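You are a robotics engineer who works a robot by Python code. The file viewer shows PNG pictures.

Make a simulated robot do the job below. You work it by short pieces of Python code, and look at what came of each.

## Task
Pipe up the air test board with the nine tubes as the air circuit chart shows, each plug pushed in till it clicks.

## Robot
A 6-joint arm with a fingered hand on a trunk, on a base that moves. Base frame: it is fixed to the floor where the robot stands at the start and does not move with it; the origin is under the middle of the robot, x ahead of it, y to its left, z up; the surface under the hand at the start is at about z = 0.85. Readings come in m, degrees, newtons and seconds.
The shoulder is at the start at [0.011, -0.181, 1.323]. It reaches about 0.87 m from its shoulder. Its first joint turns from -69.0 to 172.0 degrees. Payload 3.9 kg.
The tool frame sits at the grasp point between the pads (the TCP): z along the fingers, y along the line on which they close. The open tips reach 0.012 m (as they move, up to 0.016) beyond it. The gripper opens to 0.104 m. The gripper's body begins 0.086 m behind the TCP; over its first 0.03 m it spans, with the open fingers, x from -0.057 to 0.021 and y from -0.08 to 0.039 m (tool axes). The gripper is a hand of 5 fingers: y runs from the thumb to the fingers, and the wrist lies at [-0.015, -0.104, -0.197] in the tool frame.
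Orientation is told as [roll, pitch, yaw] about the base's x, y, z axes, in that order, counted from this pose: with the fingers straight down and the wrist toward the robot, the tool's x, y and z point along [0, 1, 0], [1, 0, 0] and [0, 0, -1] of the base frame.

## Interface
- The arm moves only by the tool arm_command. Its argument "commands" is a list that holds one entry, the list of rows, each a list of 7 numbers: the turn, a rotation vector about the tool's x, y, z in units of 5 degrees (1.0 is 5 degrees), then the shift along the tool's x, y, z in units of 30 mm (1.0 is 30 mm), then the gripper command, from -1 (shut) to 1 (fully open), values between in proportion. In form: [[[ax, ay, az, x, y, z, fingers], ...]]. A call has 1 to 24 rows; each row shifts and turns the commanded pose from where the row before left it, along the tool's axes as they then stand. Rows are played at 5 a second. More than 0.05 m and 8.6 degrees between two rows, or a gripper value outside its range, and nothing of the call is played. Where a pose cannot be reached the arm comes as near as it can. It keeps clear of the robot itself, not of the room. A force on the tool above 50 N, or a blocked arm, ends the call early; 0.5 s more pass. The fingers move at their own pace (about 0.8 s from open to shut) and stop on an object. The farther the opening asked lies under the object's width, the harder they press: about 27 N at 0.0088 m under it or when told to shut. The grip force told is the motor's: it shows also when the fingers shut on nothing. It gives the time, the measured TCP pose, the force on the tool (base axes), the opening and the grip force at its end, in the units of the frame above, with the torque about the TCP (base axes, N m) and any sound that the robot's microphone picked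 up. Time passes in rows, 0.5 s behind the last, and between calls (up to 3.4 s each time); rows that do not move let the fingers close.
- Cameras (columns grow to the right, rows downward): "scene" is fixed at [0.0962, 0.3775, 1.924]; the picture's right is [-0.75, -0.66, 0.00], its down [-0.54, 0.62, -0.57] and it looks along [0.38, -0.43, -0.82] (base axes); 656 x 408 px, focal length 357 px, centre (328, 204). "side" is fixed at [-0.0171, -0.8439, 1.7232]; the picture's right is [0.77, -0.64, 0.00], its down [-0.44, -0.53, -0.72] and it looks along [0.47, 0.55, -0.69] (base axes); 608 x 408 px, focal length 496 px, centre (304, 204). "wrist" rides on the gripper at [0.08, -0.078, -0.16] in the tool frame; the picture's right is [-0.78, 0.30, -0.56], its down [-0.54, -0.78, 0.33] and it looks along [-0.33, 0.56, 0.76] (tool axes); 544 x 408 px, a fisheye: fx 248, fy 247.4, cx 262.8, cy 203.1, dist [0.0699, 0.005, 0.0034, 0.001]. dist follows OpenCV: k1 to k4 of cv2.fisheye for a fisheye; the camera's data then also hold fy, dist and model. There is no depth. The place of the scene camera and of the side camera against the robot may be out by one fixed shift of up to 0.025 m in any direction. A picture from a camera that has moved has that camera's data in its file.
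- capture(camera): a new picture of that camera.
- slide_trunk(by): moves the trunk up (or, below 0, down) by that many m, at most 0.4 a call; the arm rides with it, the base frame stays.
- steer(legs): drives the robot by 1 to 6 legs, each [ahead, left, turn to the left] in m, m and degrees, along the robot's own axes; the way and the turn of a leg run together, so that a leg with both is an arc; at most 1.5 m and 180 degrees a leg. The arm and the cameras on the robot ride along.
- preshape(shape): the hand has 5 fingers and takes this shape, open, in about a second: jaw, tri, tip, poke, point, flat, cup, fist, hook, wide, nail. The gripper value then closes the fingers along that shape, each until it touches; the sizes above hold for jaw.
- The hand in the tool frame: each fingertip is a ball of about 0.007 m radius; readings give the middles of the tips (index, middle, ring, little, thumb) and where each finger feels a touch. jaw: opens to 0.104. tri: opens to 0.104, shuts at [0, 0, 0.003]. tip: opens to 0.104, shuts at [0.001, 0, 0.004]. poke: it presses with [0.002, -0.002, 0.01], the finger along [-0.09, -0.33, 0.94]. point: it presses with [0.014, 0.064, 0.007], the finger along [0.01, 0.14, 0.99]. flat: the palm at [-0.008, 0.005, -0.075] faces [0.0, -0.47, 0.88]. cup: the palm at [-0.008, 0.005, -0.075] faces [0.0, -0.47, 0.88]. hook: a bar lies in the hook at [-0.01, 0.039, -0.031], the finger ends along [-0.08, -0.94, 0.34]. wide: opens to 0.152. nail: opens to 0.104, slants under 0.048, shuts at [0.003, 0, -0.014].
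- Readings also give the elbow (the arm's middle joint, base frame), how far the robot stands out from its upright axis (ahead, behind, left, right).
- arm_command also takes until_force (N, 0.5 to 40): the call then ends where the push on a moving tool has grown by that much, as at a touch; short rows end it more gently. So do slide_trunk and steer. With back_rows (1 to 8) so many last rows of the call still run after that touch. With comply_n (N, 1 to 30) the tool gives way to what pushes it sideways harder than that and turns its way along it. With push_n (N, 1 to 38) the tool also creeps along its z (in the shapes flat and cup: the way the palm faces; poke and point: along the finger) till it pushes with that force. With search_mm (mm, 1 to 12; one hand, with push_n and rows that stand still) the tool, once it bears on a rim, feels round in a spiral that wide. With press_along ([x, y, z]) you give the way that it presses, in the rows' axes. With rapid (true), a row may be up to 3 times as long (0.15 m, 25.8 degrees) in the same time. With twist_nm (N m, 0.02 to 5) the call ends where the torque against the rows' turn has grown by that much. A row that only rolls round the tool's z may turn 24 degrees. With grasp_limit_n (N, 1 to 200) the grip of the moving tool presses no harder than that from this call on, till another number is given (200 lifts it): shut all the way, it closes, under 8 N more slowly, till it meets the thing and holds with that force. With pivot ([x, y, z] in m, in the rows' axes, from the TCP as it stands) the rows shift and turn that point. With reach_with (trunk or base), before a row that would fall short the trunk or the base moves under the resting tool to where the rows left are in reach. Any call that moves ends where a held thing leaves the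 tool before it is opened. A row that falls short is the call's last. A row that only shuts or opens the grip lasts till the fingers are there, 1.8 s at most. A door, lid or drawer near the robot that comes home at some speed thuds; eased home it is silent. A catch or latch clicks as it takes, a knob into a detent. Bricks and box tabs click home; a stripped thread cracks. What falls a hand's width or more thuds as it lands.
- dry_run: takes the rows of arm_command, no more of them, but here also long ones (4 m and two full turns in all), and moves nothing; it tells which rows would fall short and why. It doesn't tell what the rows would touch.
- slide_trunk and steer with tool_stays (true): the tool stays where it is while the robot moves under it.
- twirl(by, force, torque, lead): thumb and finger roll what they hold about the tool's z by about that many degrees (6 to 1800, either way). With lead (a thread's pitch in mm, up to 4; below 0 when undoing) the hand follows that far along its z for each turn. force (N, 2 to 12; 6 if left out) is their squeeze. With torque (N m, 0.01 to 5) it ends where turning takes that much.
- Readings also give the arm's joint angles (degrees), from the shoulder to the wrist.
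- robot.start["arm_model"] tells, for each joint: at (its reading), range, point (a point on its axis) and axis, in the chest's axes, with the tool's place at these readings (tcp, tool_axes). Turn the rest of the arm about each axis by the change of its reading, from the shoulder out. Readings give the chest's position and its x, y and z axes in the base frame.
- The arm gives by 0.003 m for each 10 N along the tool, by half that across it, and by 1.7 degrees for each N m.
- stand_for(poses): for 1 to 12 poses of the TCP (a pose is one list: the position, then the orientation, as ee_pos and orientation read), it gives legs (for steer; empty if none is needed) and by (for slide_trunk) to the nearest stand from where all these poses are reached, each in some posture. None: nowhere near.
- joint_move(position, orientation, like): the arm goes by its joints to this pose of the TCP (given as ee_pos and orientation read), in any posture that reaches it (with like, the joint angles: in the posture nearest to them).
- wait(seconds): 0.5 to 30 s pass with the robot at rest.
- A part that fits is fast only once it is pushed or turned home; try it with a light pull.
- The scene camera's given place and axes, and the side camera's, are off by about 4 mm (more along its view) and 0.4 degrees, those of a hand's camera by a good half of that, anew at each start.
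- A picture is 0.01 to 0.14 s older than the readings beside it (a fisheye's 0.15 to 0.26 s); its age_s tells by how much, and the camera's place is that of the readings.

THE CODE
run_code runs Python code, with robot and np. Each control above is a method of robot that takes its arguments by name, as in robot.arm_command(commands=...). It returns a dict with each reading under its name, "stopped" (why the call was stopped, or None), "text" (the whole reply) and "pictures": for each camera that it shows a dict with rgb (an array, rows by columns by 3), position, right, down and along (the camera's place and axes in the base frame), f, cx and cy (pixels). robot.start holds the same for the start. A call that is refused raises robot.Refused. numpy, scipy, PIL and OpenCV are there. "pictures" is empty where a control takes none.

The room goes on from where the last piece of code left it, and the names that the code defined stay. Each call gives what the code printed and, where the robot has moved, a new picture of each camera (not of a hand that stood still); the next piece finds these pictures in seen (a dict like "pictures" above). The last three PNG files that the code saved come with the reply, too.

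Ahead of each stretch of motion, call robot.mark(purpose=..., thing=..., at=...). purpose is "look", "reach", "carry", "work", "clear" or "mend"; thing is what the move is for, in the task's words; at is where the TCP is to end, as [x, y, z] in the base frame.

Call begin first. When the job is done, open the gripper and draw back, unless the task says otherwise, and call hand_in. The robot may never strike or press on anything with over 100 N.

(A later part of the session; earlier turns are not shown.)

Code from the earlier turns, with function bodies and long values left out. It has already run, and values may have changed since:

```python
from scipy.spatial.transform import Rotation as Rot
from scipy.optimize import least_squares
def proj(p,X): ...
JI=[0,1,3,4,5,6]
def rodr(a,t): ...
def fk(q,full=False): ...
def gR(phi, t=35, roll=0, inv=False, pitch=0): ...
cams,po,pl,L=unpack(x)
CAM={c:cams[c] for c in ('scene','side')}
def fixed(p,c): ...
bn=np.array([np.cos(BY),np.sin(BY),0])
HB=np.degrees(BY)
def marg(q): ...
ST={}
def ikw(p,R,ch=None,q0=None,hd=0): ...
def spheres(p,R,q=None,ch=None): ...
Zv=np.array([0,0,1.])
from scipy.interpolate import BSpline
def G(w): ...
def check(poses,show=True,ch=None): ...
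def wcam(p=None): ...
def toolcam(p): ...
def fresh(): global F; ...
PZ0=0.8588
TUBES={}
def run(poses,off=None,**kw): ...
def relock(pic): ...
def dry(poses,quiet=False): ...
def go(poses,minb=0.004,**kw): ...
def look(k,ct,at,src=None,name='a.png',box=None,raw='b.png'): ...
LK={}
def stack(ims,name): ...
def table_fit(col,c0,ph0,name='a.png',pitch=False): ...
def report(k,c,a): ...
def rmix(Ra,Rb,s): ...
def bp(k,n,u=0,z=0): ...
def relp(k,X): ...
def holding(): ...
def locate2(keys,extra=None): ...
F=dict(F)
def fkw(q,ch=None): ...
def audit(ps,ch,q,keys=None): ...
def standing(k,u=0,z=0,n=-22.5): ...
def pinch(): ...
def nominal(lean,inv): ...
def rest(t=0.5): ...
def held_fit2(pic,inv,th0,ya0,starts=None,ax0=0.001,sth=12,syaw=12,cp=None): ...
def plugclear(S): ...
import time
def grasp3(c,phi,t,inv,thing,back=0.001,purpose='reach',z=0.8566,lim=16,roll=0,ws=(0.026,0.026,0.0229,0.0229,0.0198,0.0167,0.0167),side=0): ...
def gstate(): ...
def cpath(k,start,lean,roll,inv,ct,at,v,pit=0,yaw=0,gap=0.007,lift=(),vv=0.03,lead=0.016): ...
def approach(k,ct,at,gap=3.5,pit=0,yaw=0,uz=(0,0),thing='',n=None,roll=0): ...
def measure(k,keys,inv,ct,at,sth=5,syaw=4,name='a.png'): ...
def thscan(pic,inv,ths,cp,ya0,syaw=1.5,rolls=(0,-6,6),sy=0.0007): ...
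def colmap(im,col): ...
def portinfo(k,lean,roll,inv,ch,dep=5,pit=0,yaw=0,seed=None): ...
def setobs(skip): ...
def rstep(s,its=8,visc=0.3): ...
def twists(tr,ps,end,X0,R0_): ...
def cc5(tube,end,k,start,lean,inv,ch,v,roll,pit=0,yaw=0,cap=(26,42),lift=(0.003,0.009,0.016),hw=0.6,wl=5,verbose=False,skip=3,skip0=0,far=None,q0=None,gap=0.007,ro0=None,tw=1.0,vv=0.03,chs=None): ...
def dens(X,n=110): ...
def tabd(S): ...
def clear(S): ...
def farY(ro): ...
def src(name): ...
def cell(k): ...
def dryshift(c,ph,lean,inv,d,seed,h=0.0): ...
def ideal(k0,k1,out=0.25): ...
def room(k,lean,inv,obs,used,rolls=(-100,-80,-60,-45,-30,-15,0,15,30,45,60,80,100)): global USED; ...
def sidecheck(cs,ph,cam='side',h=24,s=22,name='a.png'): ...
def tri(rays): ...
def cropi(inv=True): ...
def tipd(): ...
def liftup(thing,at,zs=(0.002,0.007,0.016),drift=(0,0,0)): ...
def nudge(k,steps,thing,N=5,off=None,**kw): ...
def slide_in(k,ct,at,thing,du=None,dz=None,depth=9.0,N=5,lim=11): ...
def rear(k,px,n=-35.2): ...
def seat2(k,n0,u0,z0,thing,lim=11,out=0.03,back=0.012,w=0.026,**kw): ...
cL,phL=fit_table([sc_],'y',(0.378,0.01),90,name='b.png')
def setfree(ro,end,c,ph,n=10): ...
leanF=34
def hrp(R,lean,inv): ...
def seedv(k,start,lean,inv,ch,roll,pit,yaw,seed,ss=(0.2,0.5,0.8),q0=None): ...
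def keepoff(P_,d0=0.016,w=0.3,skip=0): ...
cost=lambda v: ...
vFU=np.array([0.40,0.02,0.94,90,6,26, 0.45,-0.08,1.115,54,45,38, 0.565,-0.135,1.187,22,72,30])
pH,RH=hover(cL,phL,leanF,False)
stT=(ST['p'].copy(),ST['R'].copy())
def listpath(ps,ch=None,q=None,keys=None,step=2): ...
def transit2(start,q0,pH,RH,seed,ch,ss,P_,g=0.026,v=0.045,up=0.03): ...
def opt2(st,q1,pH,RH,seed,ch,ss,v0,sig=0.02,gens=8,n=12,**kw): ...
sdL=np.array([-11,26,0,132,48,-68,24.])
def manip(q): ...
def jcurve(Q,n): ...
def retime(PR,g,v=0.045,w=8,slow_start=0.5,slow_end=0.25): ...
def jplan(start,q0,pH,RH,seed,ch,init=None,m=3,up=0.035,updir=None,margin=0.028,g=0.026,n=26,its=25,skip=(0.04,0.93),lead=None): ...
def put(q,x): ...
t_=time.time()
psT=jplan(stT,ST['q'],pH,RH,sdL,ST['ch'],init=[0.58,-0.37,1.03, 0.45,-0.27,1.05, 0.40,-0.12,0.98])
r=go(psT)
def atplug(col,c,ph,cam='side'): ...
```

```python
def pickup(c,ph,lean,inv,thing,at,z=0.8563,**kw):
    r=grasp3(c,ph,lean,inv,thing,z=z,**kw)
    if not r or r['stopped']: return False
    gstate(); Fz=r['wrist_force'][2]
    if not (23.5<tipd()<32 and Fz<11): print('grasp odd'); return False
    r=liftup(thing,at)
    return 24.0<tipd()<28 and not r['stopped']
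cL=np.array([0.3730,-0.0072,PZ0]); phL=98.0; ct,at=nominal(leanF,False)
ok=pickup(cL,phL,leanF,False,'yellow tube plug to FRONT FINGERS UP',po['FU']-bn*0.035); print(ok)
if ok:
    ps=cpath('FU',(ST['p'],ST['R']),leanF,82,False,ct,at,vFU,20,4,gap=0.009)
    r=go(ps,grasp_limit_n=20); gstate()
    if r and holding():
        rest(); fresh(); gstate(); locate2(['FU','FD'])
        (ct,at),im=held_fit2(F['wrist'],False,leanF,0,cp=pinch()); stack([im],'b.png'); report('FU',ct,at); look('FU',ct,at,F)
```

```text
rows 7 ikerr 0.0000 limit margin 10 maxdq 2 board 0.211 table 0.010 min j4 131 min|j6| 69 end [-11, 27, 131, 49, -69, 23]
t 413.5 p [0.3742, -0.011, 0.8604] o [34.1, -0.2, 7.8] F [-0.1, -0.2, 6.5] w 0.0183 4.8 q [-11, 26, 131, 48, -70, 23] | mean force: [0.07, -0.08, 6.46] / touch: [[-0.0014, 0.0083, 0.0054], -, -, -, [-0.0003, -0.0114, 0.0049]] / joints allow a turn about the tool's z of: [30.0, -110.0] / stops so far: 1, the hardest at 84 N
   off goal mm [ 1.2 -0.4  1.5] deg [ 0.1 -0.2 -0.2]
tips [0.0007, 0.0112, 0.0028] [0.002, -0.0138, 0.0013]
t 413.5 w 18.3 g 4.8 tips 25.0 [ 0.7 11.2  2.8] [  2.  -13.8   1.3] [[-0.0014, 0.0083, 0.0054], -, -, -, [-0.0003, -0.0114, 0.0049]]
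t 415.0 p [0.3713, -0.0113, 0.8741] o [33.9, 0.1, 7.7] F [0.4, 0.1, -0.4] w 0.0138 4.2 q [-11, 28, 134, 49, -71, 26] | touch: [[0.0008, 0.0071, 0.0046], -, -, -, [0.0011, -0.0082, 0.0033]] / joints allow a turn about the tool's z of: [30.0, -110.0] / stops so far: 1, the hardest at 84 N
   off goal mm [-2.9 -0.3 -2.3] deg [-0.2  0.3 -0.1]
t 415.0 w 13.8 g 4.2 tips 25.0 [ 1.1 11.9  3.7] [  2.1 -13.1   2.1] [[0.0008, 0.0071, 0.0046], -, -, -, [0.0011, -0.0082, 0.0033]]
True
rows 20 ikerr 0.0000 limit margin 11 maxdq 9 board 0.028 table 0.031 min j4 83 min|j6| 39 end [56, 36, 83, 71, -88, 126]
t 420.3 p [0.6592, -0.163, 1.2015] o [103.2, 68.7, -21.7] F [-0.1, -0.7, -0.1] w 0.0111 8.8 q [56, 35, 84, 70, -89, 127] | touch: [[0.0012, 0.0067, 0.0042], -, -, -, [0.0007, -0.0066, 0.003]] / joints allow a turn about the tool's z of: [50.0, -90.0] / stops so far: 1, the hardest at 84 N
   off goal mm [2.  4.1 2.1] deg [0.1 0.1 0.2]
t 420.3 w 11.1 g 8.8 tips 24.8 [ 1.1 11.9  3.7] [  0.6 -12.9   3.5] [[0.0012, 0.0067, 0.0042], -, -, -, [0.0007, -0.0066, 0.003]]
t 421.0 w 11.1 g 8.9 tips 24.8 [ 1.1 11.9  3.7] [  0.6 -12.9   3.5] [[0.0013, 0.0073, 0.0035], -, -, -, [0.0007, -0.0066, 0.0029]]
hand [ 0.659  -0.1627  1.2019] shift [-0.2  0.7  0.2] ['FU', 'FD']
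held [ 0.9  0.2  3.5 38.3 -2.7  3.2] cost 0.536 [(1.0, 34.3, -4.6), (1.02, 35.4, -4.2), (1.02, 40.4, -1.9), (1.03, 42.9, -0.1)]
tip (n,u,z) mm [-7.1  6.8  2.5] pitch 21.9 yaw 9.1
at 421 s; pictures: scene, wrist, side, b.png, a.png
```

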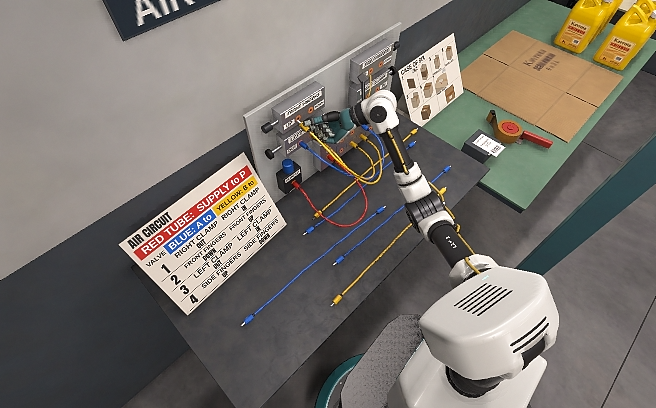

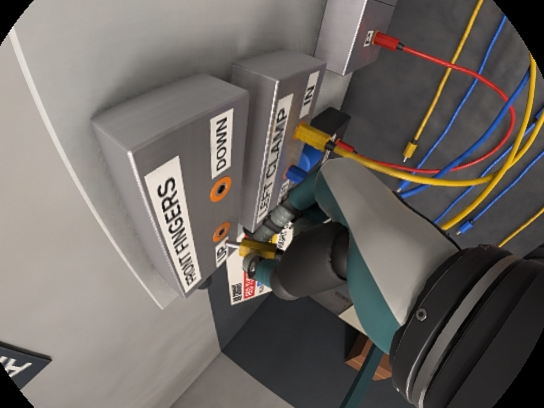

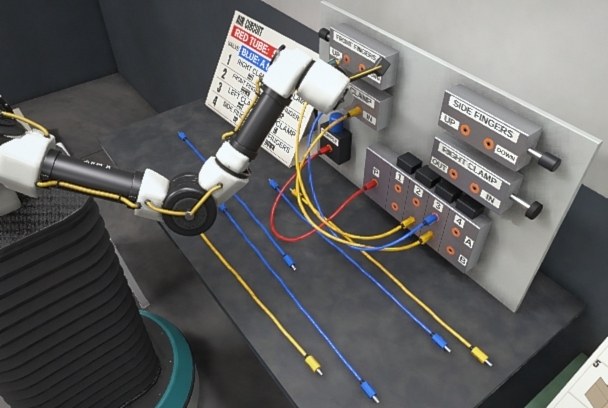

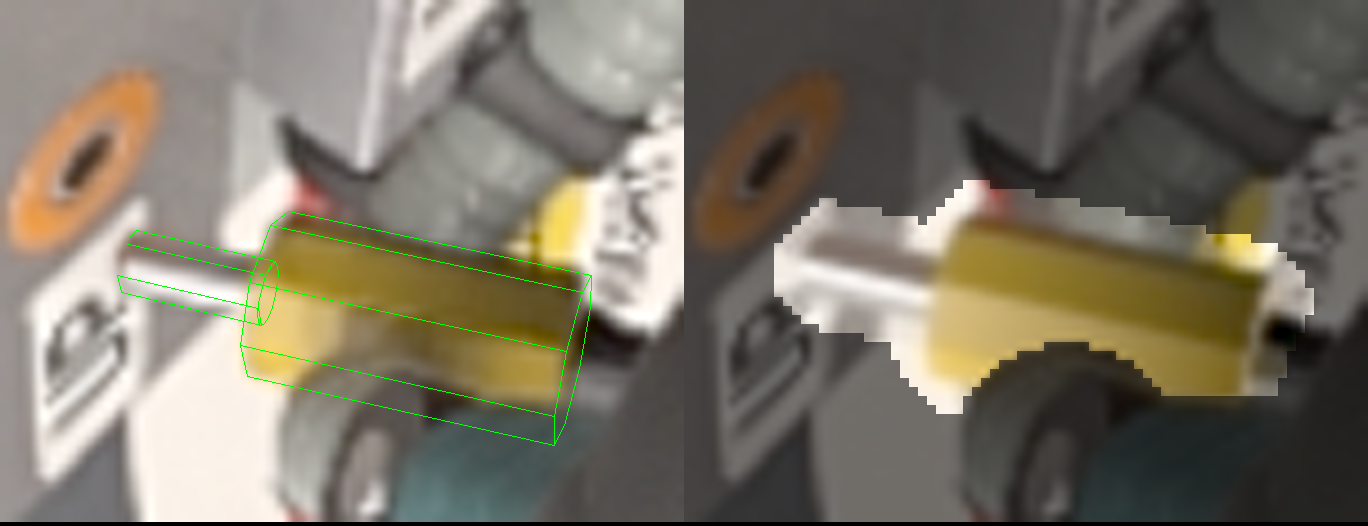

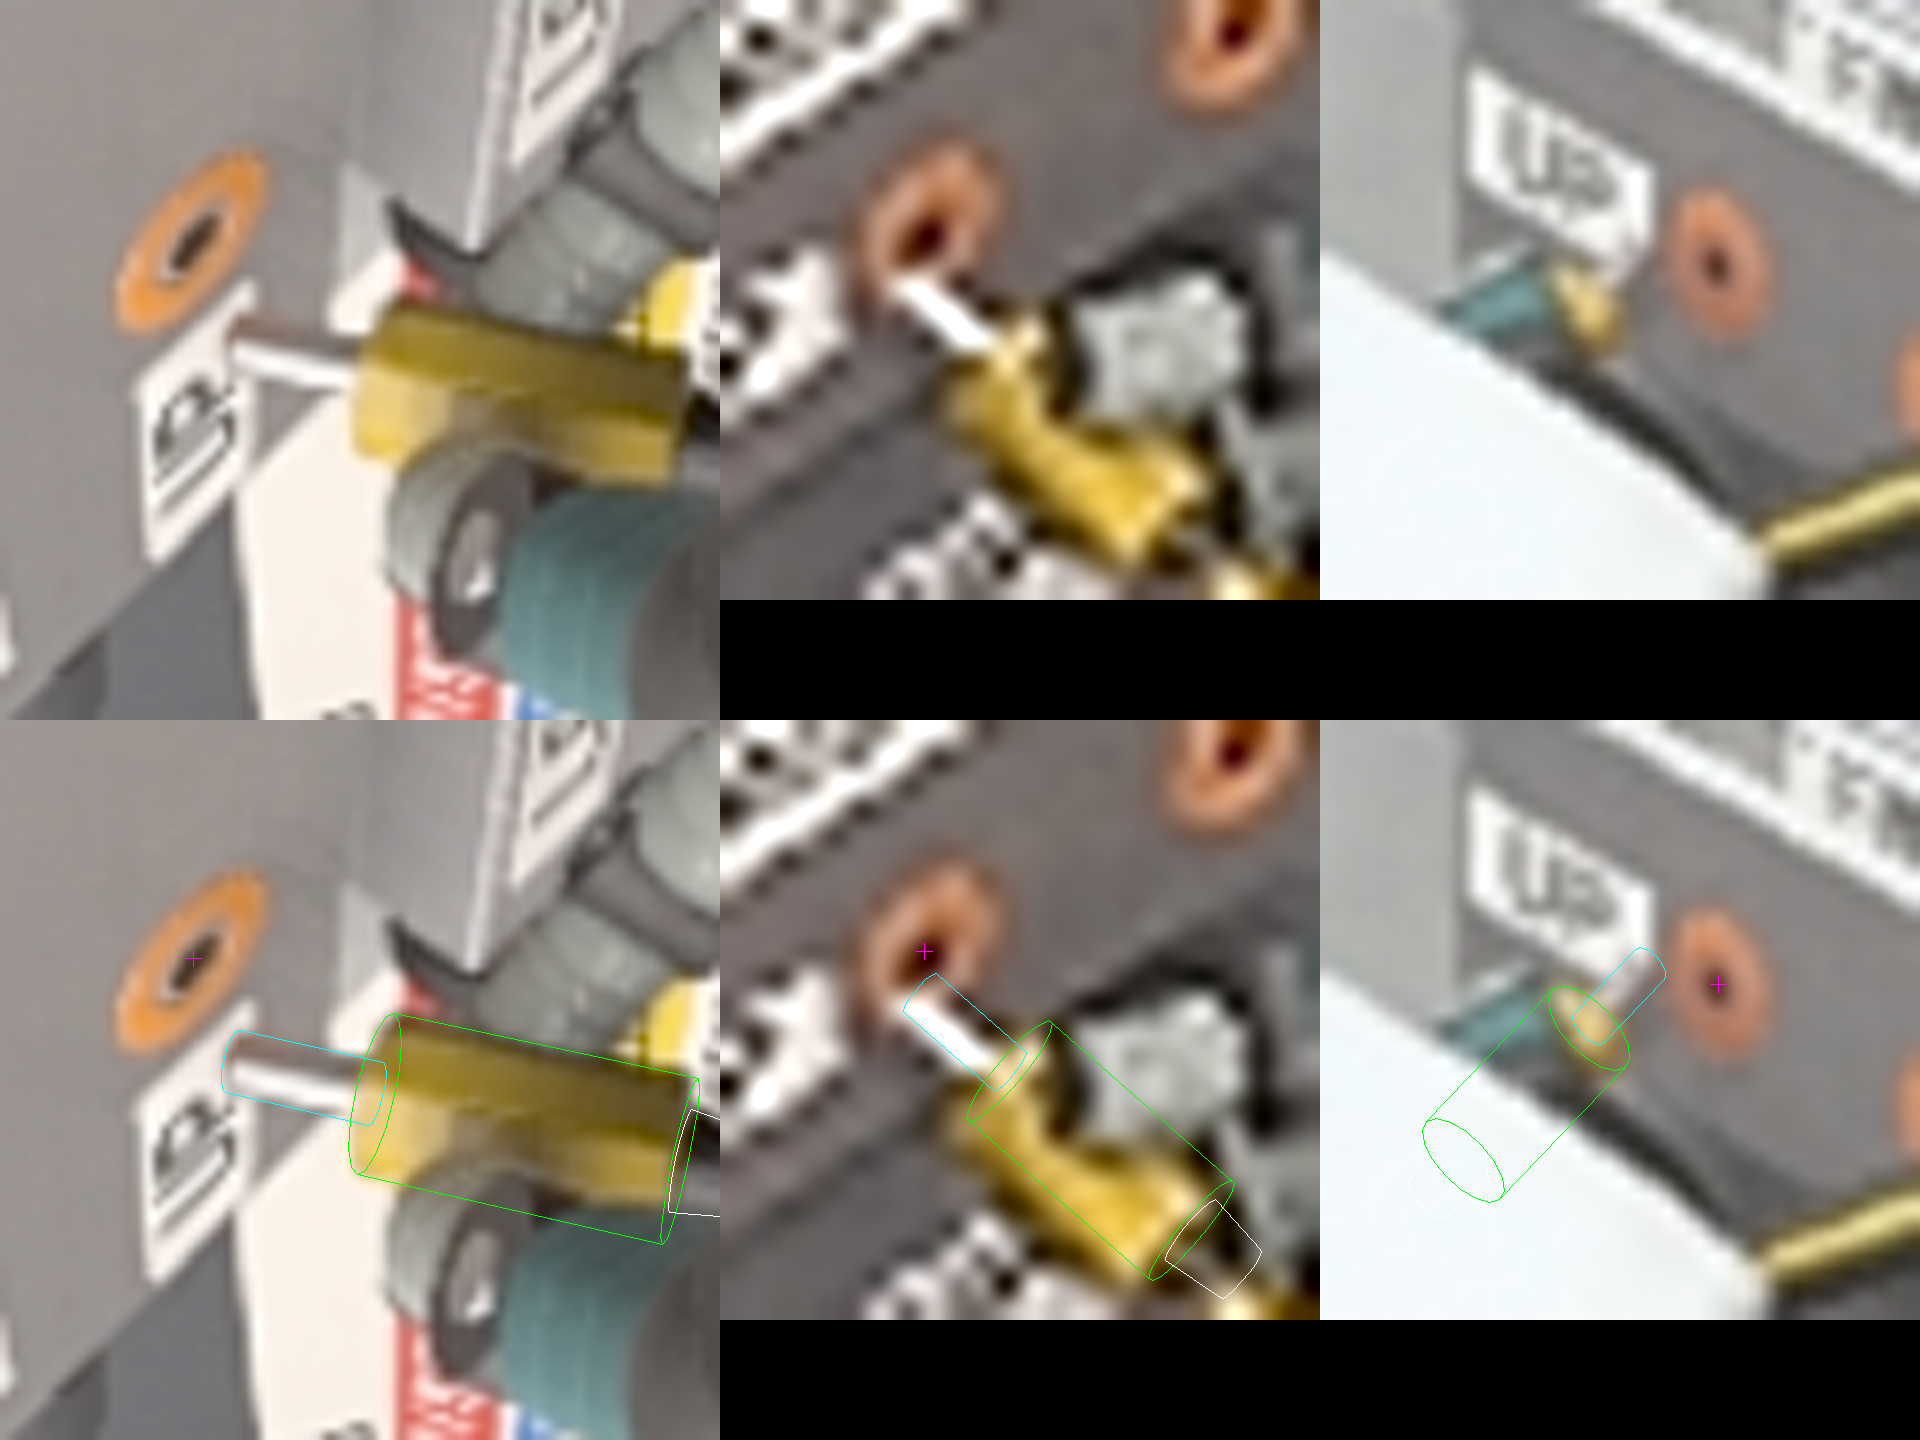

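```python
def tiptri(k,wpx,spx,cam='scene',c_at=None,wts=(0.35,0.4)):
    x0,y0,s,_=LK['wrist']; uw=np.array([x0+wpx[0]/s,y0+wpx[1]/s]); x0,y0,s,xo=LK[cam]; us=np.array([x0+(spx[0]-xo)/s,y0+spx[1]/s]); tc=toolcam(F['wrist']); pc=fixed(F[cam],cam)
    s_=least_squares(lambda v:np.r_[(proj(tc,ST['R'].T@(bp(k,*v)-ST['p']))[0]-uw)/wts[0],(proj(pc,bp(k,*v))[0]-us)/wts[1]],[-5,0,0]); print('tip',s_.x.round(1),'res',s_.fun.round(1)); return s_.x
tp3=tiptri('FU',(232,341),(903,283))
K_='FU'; o_=thscan(F['wrist'],False,(34,38,42,46),np.array([0.0009,0.0002,0.0035]),-2,syaw=4)
```

```text
tip [-6.2  8.8  1.7] res [-0. -0.  0.  0.]
th 34 cost 1.000 [ 0.7  0.4  3.9 -4.7  4.4] [-7.3  5.4  3.4]
th 38 cost 1.005 [ 0.8  0.2  3.4 -2.7  3.6] [-7.2  6.7  2.5]
th 42 cost 1.014 [ 0.6  0.3  3.7 -1.3  4.9] [-7.2  8.9  1.4]
th 46 cost 1.040 [ 1.  -0.1  2.8  0.6  3.4] [-7.5  9.7  0.6]
at 421 s; pictures: none, as the robot has not moved
```

```python
ct,at=o_[2][3]; ct=ct+ST['R'].T@(bn*0.0006+Zv*0.0004); report('FU',ct,at)
r=approach('FU',ct,at,3.2,17,6,uz=(-0.4,-1.0),thing='yellow plug into FRONT FINGERS UP')
ct,at=measure('FU',['FU','FD'],False,ct,at,sth=3)
```

```text
tip (n,u,z) mm [-6.6  8.9  1.8] pitch 19.9 yaw 12.8
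rows 3 ikerr 0.0000 limit margin 27 maxdq 4 board 0.026 table 0.186 min j4 84 min|j6| 88 end [55, 35, 87, 67, -88, 135]
t 422.7 p [0.6624, -0.1707, 1.1995] o [103.4, 72.1, -27.7] F [-0.9, -0.2, -0.5] w 0.0111 8.6 q [55, 35, 87, 66, -88, 135] | touch: [[0.0008, 0.0076, 0.0033], -, -, -, [0.0014, -0.0081, 0.0029]] / joints allow a turn about the tool's z of: [60.0, -90.0] / stops so far: 1, the hardest at 84 N
   off goal mm [ 1.7 -1.9 -1.1] deg [-0.2  0.1 -0.1]
t 423.3 w 11.1 g 8.6 tips 24.8 [ 1.1 11.9  3.7] [  0.6 -12.9   3.5] [[0.0005, 0.0074, 0.0041], -, -, -, [0.0012, -0.0082, 0.0028]]
hand [ 0.6605 -0.1699  1.1999] shift [-1.4  0.6 -0.3] ['FU', 'FD']
held [ 0.7  0.7  4.  43.1 -1.9 49.4] cost 0.486 [(1.0, 43.3, -3.2), (1.02, 42.8, -1.6), (1.02, 42.8, -1.8), (1.02, 43.6, -1.1)]
tip (n,u,z) mm [-3.7 -0.8 -2.2] pitch 17.4 yaw 7.3
at 424 s; pictures: scene, wrist, side, b.png, a.png
```

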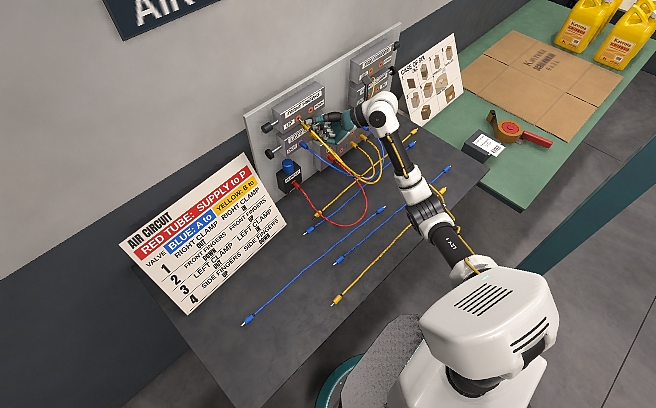

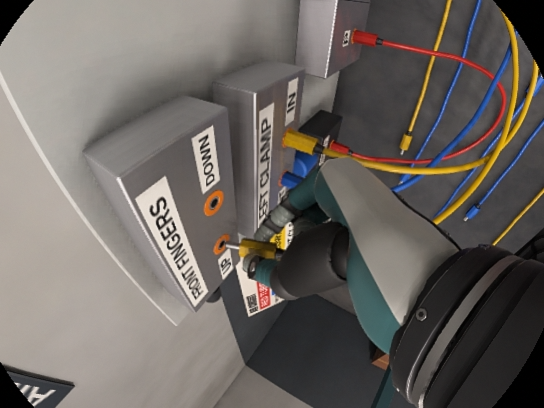

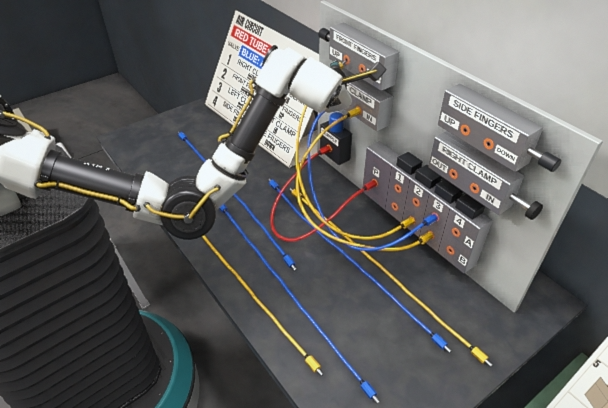

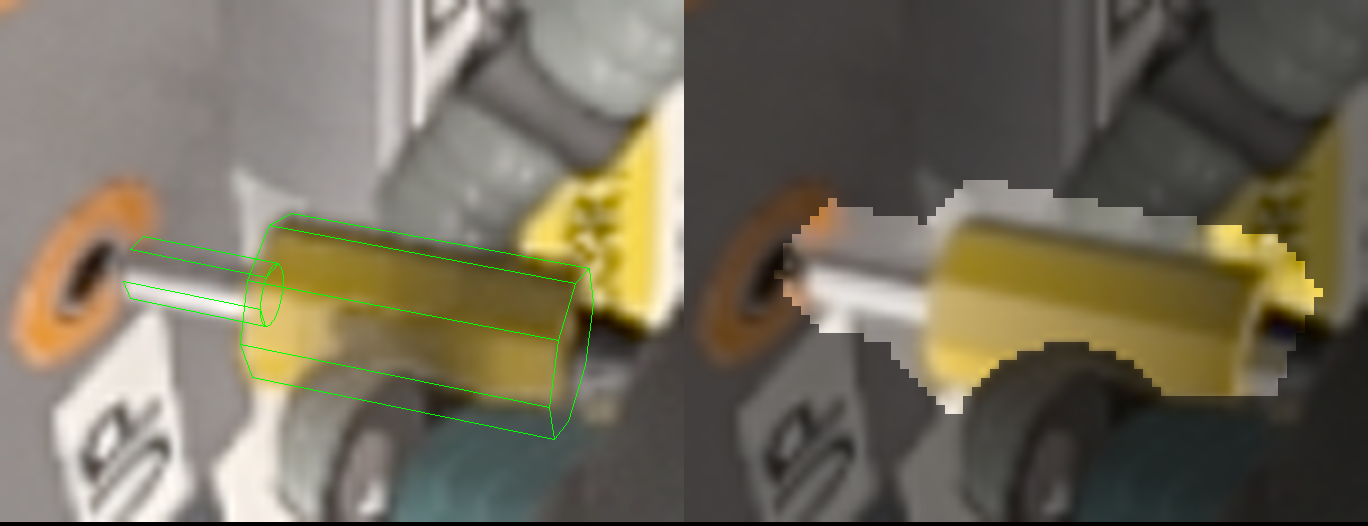

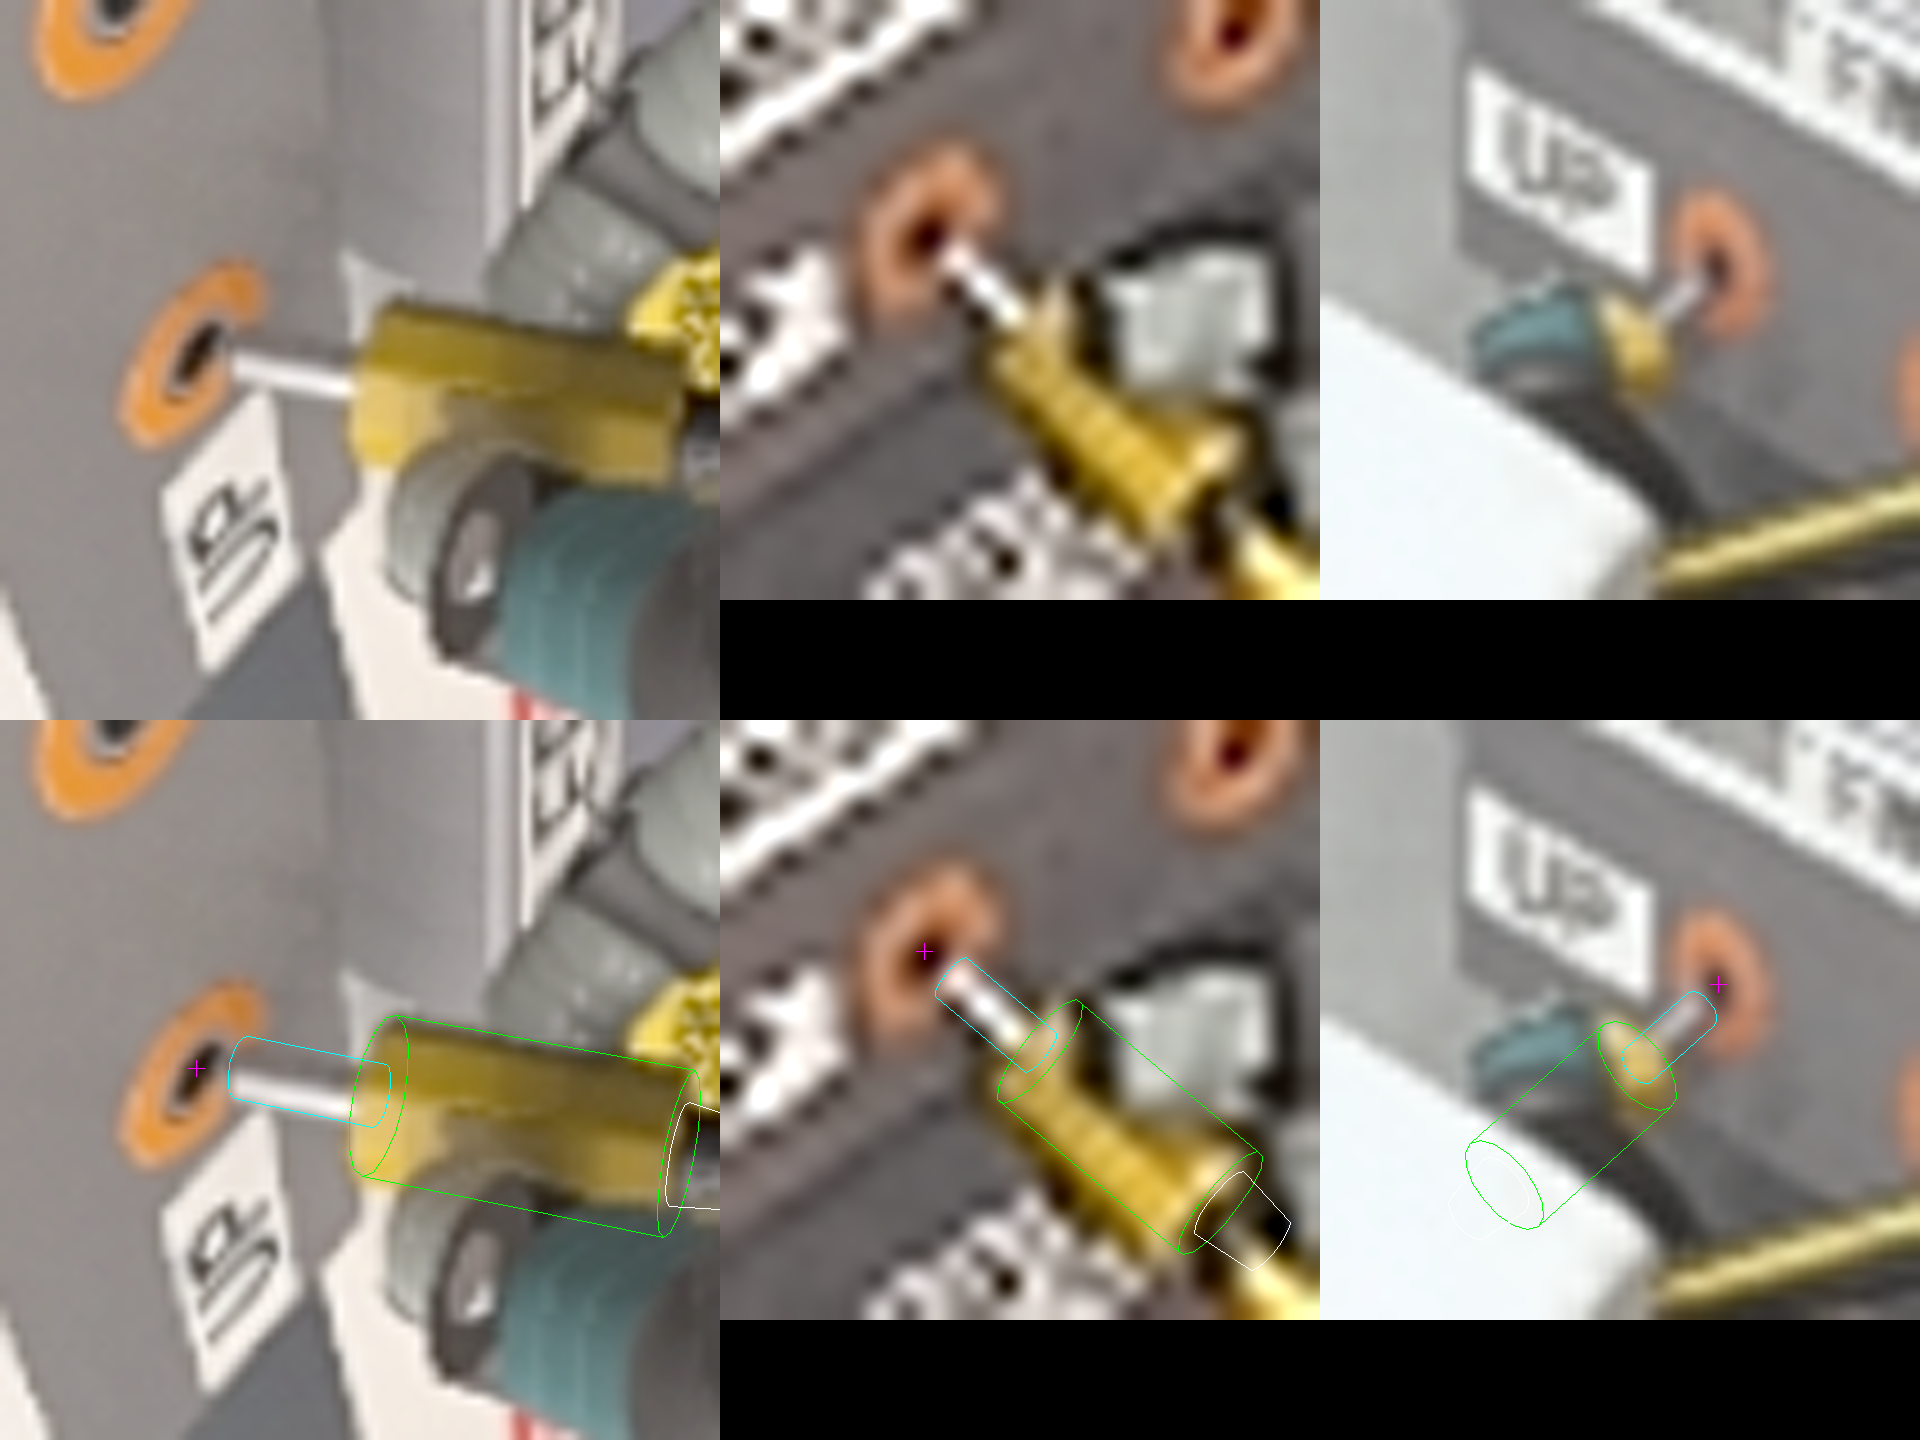

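```python
r=nudge('FU',[(1.2,0.25,0.5),(2.4,0.45,0.9),(3.5,0.55,1.2),(4.6,0.6,1.4),(5.7,0.6,1.5),(6.8,0.6,1.5),(7.8,0.6,1.5)],'yellow plug into FRONT FINGERS UP',N=2.8,grasp_limit_n=16)
ct,at=measure('FU',['FD'],False,ct,at,sth=3); print(ST['r']['wrist_force'])
```

```text
t 426.0 p [0.667, -0.1711, 1.1999] o [103.3, 72.1, -27.9] F [0.4, 0.6, -0.9] w 0.0098 10.6 q [56, 34, 85, 65, -89, 134] | touch: [[0.0002, 0.006, 0.0033], -, -, -, [-0.0009, -0.0066, 0.0029]] / joints allow a turn about the tool's z of: [50.0, -90.0] / stops so far: 1, the hardest at 84 N / stopped in row 7: the force on the tool changed by as much as was asked; the commanded pose now lies on the row's line, as far along as the tool got
   off goal mm [-1.4 -1.3 -1.5] deg [ 0.1  0.  -0.1]
moved [ 6.5 -0.8 -0. ]
t 426.6 w 11.6 g 7.4 tips 24.8 [ 1.5 11.3  4.8] [ -0.4 -13.5   2.7] [[0.0, 0.0075, 0.0029], -, -, -, [0.0004, -0.0087, 0.0034]]
hand [ 0.667  -0.1704  1.2007] shift [-1.6  0.5 -0.3] ['FD']
held [-0.7  0.4  3.2 46.1 -5.7 43.7] cost 0.491 [(1.0, 46.0, -5.9), (1.0, 46.3, -5.5), (1.1, 43.9, -5.3), (1.33, 42.3, -5.7)]
tip (n,u,z) mm [ 0.5  0.9 -0.2] pitch 20.5 yaw 10.9
[-1.8, -0.5, -0.2]
at 427 s; pictures: scene, wrist, side, b.png, a.png
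```

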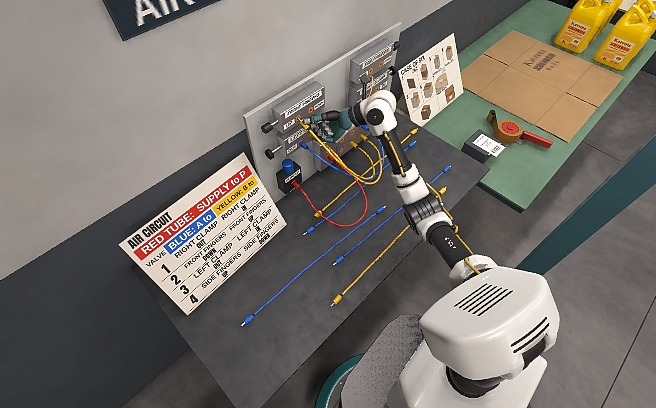

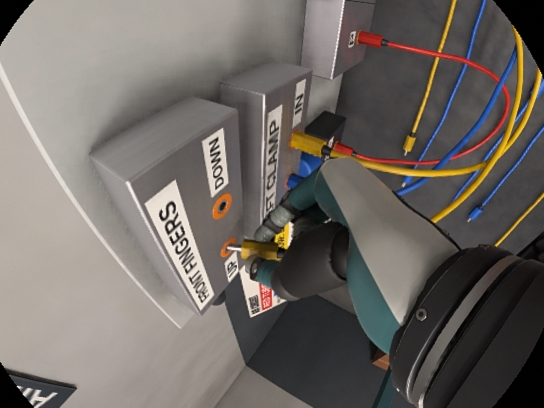

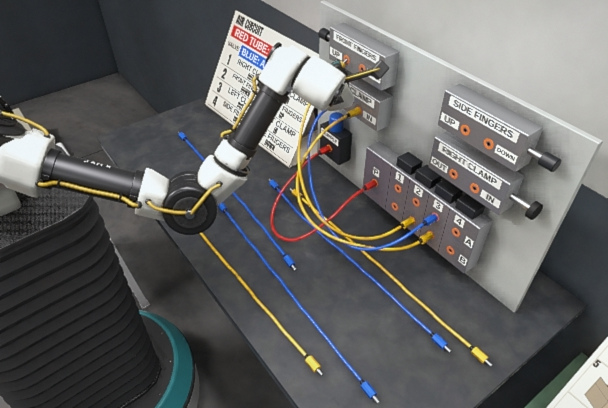

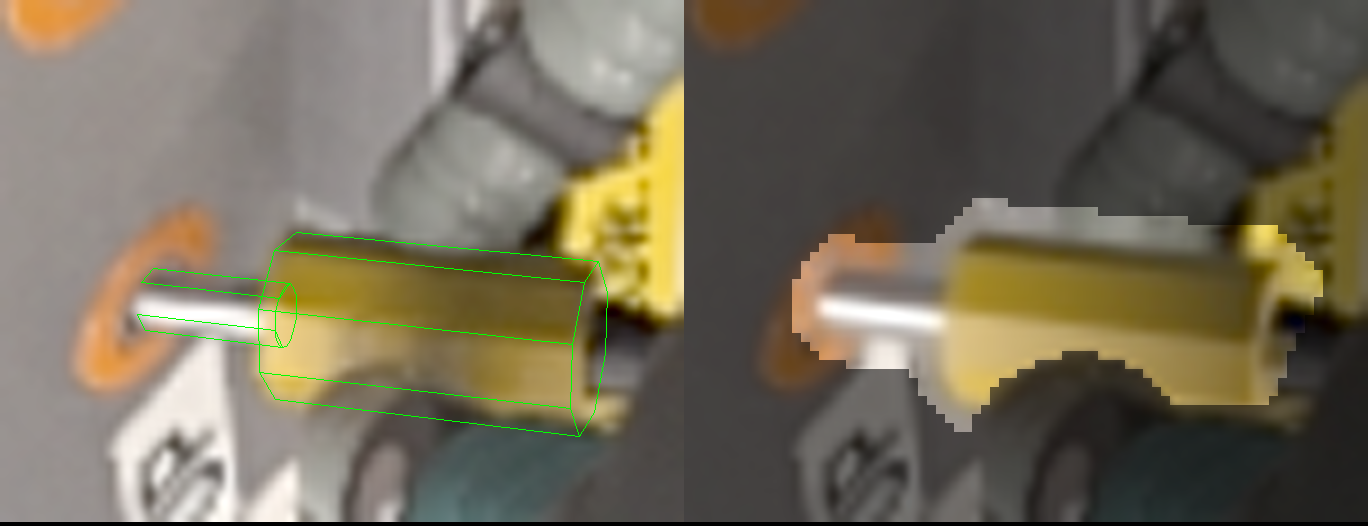

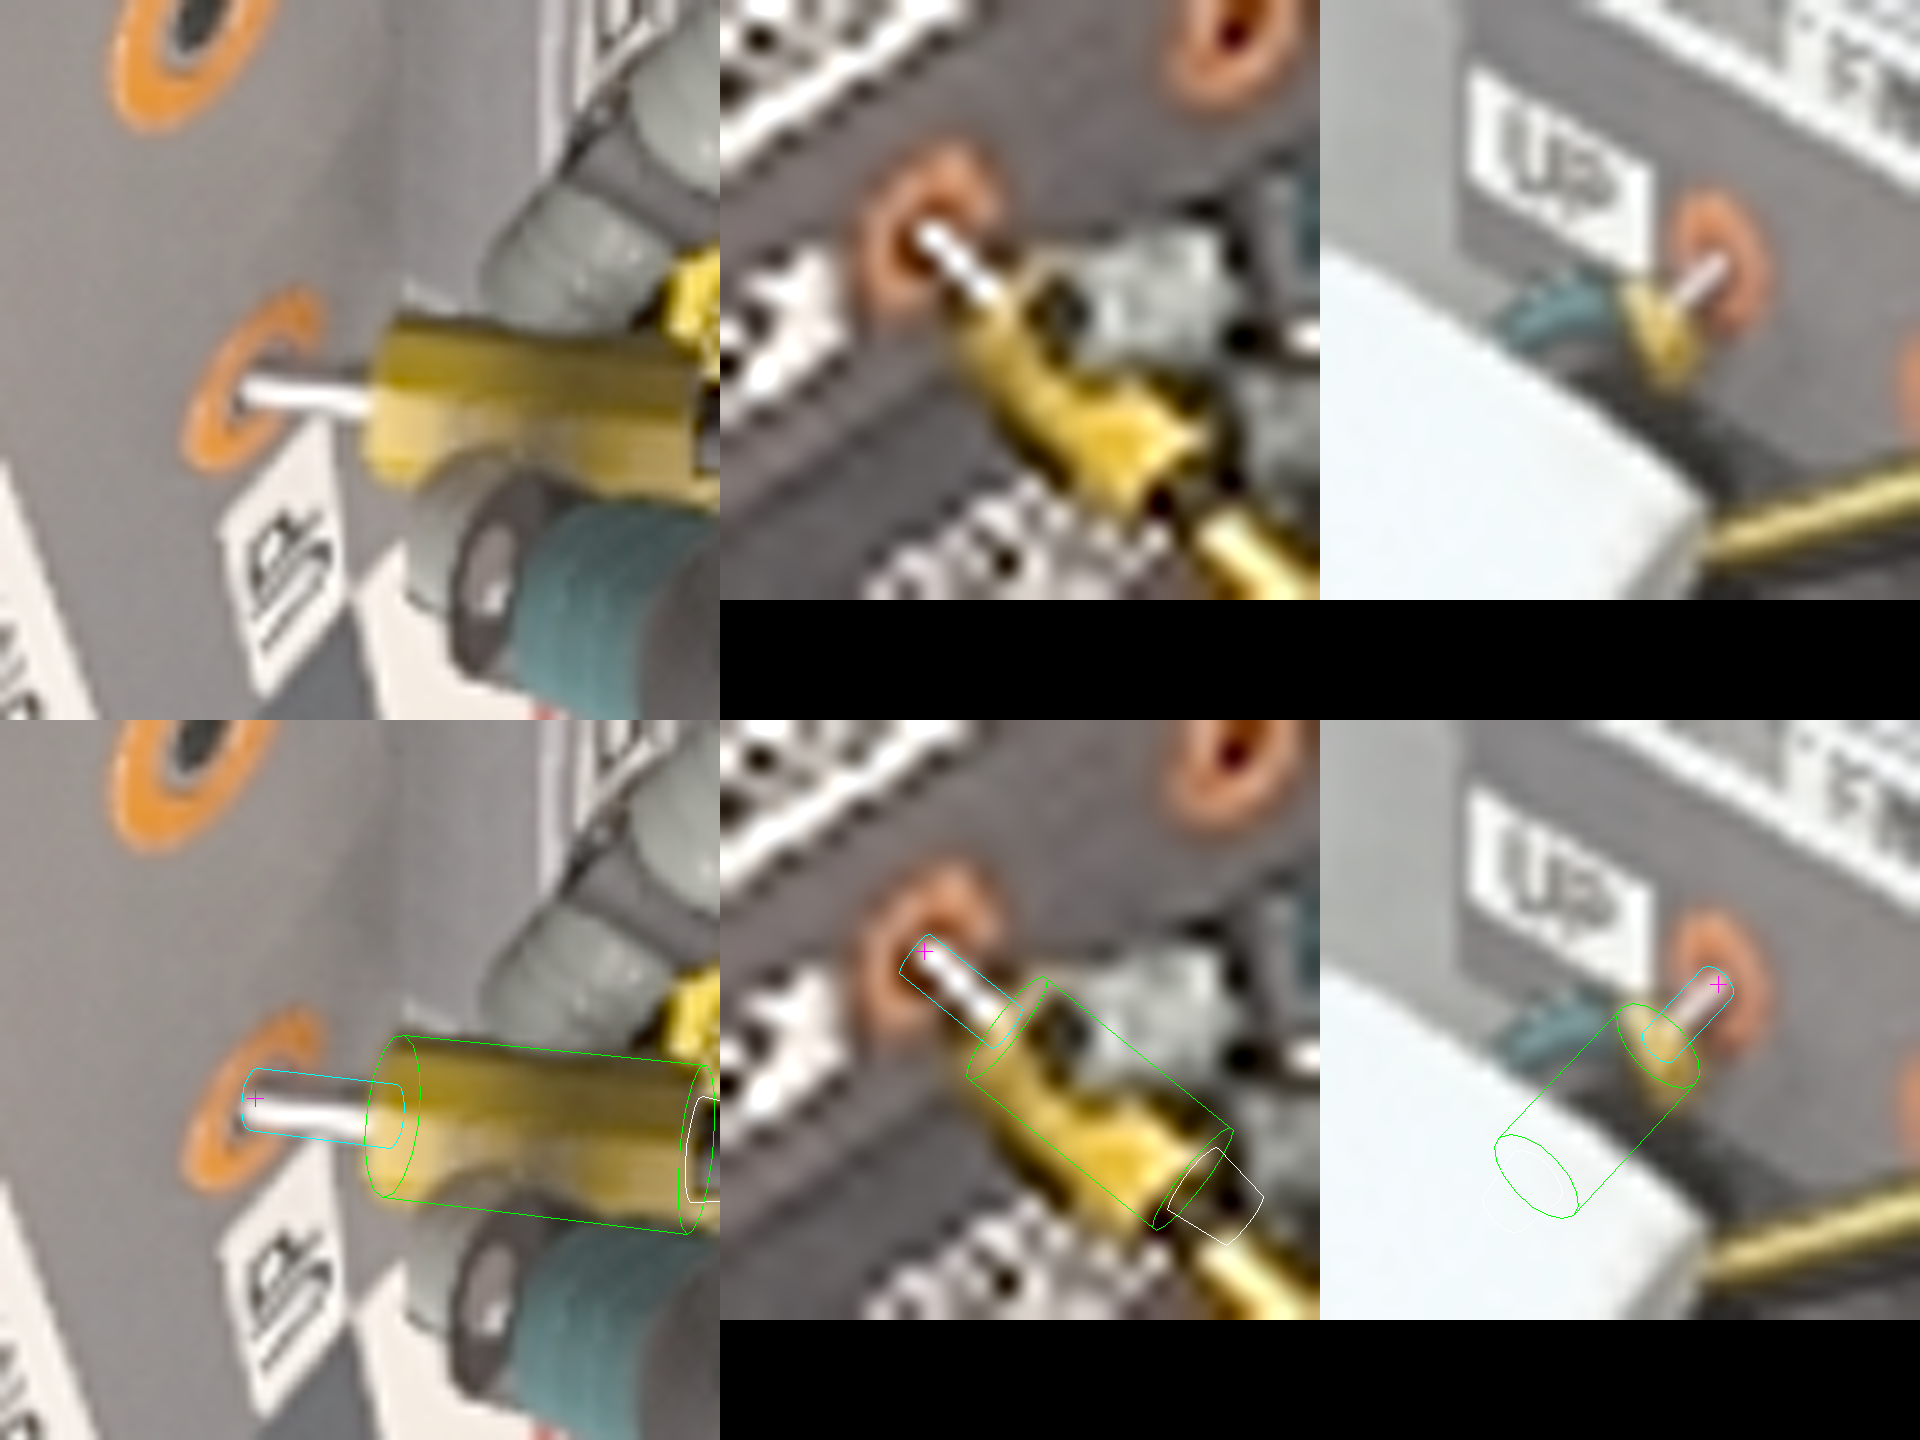

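```python
def lever(k,tip0,Rn,thing,N=16,lim=13,dep=(1.8,7.2),over=1.04,n=8,pc=None,bias=(0,0)):
    pA,RA=ST['p'].copy(),ST['R'].copy(); pc=ct.copy() if pc is None else pc; P0_=pA+RA@pc
    Lv=bp(k,*tip0)-P0_; L_=np.linalg.norm(Lv); aw=Lv/L_; tilt=np.degrees(np.arccos(aw@bn)); print('L %.1f tilt %.1f'%(L_*1000,tilt))
    ax=np.cross(aw,bn); ax/=np.linalg.norm(ax); ps=[]
    for s in np.linspace(0,1,n+1)[1:]:
        f_=over*min(1,(s/0.9))**1.15; a_=rodr(ax,np.radians(tilt*f_))@aw; R_=rmix(RA,Rn,min(1,f_)); d_=dep[0]+(dep[1]-dep[0])*(s-1/n)/(1-1/n); g_=min(1,f_)
        ps.append((bp(k,d_,tip0[1]*(1-g_)+bias[0]*g_,tip0[2]*(1-g_)+bias[1]*g_)-a_*L_-R_@pc,R_,-1))
    o=check(ps); audit(ps,ST['ch'],ST['q']); ok=dry(ps,True); print(ok,[relp(k,p+R@pc).tolist() for p,R,g in ps])
    if ok and o[:,3].min()>0.004 and o[:,0].max()<0.002:
        robot.mark(purpose='work',thing=thing,at=ps[-1][0].tolist())
        r=run(ps,until_force=N,grasp_limit_n=lim); gstate(); return r
r=lever('FU',(0.7,0.7,-0.1),gR(HB,42,88,False,pitch=0),'yellow plug into FRONT FINGERS UP',dep=(1.8,7.5))
if r:
    rest(); gstate(); print(ST['r']['wrist_force']); fresh(); locate2(['FD']); print('pinch',relp('FU',ST['p']+ST['R']@pinch())); look('FU',*standing('FU',0,0,-22.5),F)
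```

```text
L 27.7 tilt 22.9
rows 8 ikerr 0.0000 limit margin 14 maxdq 2 board 0.021 table 0.193 min j4 77 min|j6| 90 end [65, 30, 77, 61, -101, 147]
rows 8 err 0.0000 margin 14 maxdq 2 board 0.021 table 0.193 plugs 0.044 j2 30 j4 77 end [65, 30, 77, 61, -101, 147] {}
True [[-24.1, -3.5, -8.8], [-23.8, -3.0, -7.6], [-23.4, -2.5, -6.2], [-23.0, -1.9, -4.7], [-22.4, -1.3, -3.2], [-21.8, -0.6, -1.6], [-21.0, 0.0, 0.1], [-20.2, 0.2, 0.4]]
t 429.0 p [0.6693, -0.17, 1.2084] o [39.3, 87.9, -96.0] F [-9.1, -1.4, -2.8] w 0.0099 13.4 q [65, 30, 77, 61, -101, 147] | touch: [[0.0001, 0.0094, 0.004], -, -, -, [-0.002, -0.0069, 0.0033]] / joints allow a turn about the tool's z of: [40.0, -120.0] / stops so far: 1, the hardest at 84 N
   off goal mm [-2.4 -3.5 -2.7] deg [-0.1  0.1  0.4]
t 429.0 w 9.9 g 13.4 tips 24.4 [ 0.7 13.5  3.6] [ -3.1 -10.9   1.5] [[0.0001, 0.0094, 0.004], -, -, -, [-0.002, -0.0069, 0.0033]]
t 429.6 w 9.7 g 13.1 tips 24.4 [ 0.7 13.5  3.6] [ -3.1 -10.9   1.5] [[-0.0002, 0.0093, 0.0043], -, -, -, [-0.0018, -0.0062, 0.0025]]
[-10.5, -1.1, -3.6]
hand [ 0.6694 -0.1684  1.2093] shift [-0.4  0.9  0.8] ['FD']
pinch [-23.3  -2.1  -2.3]
at 430 s; pictures: scene, wrist, side, a.png
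```

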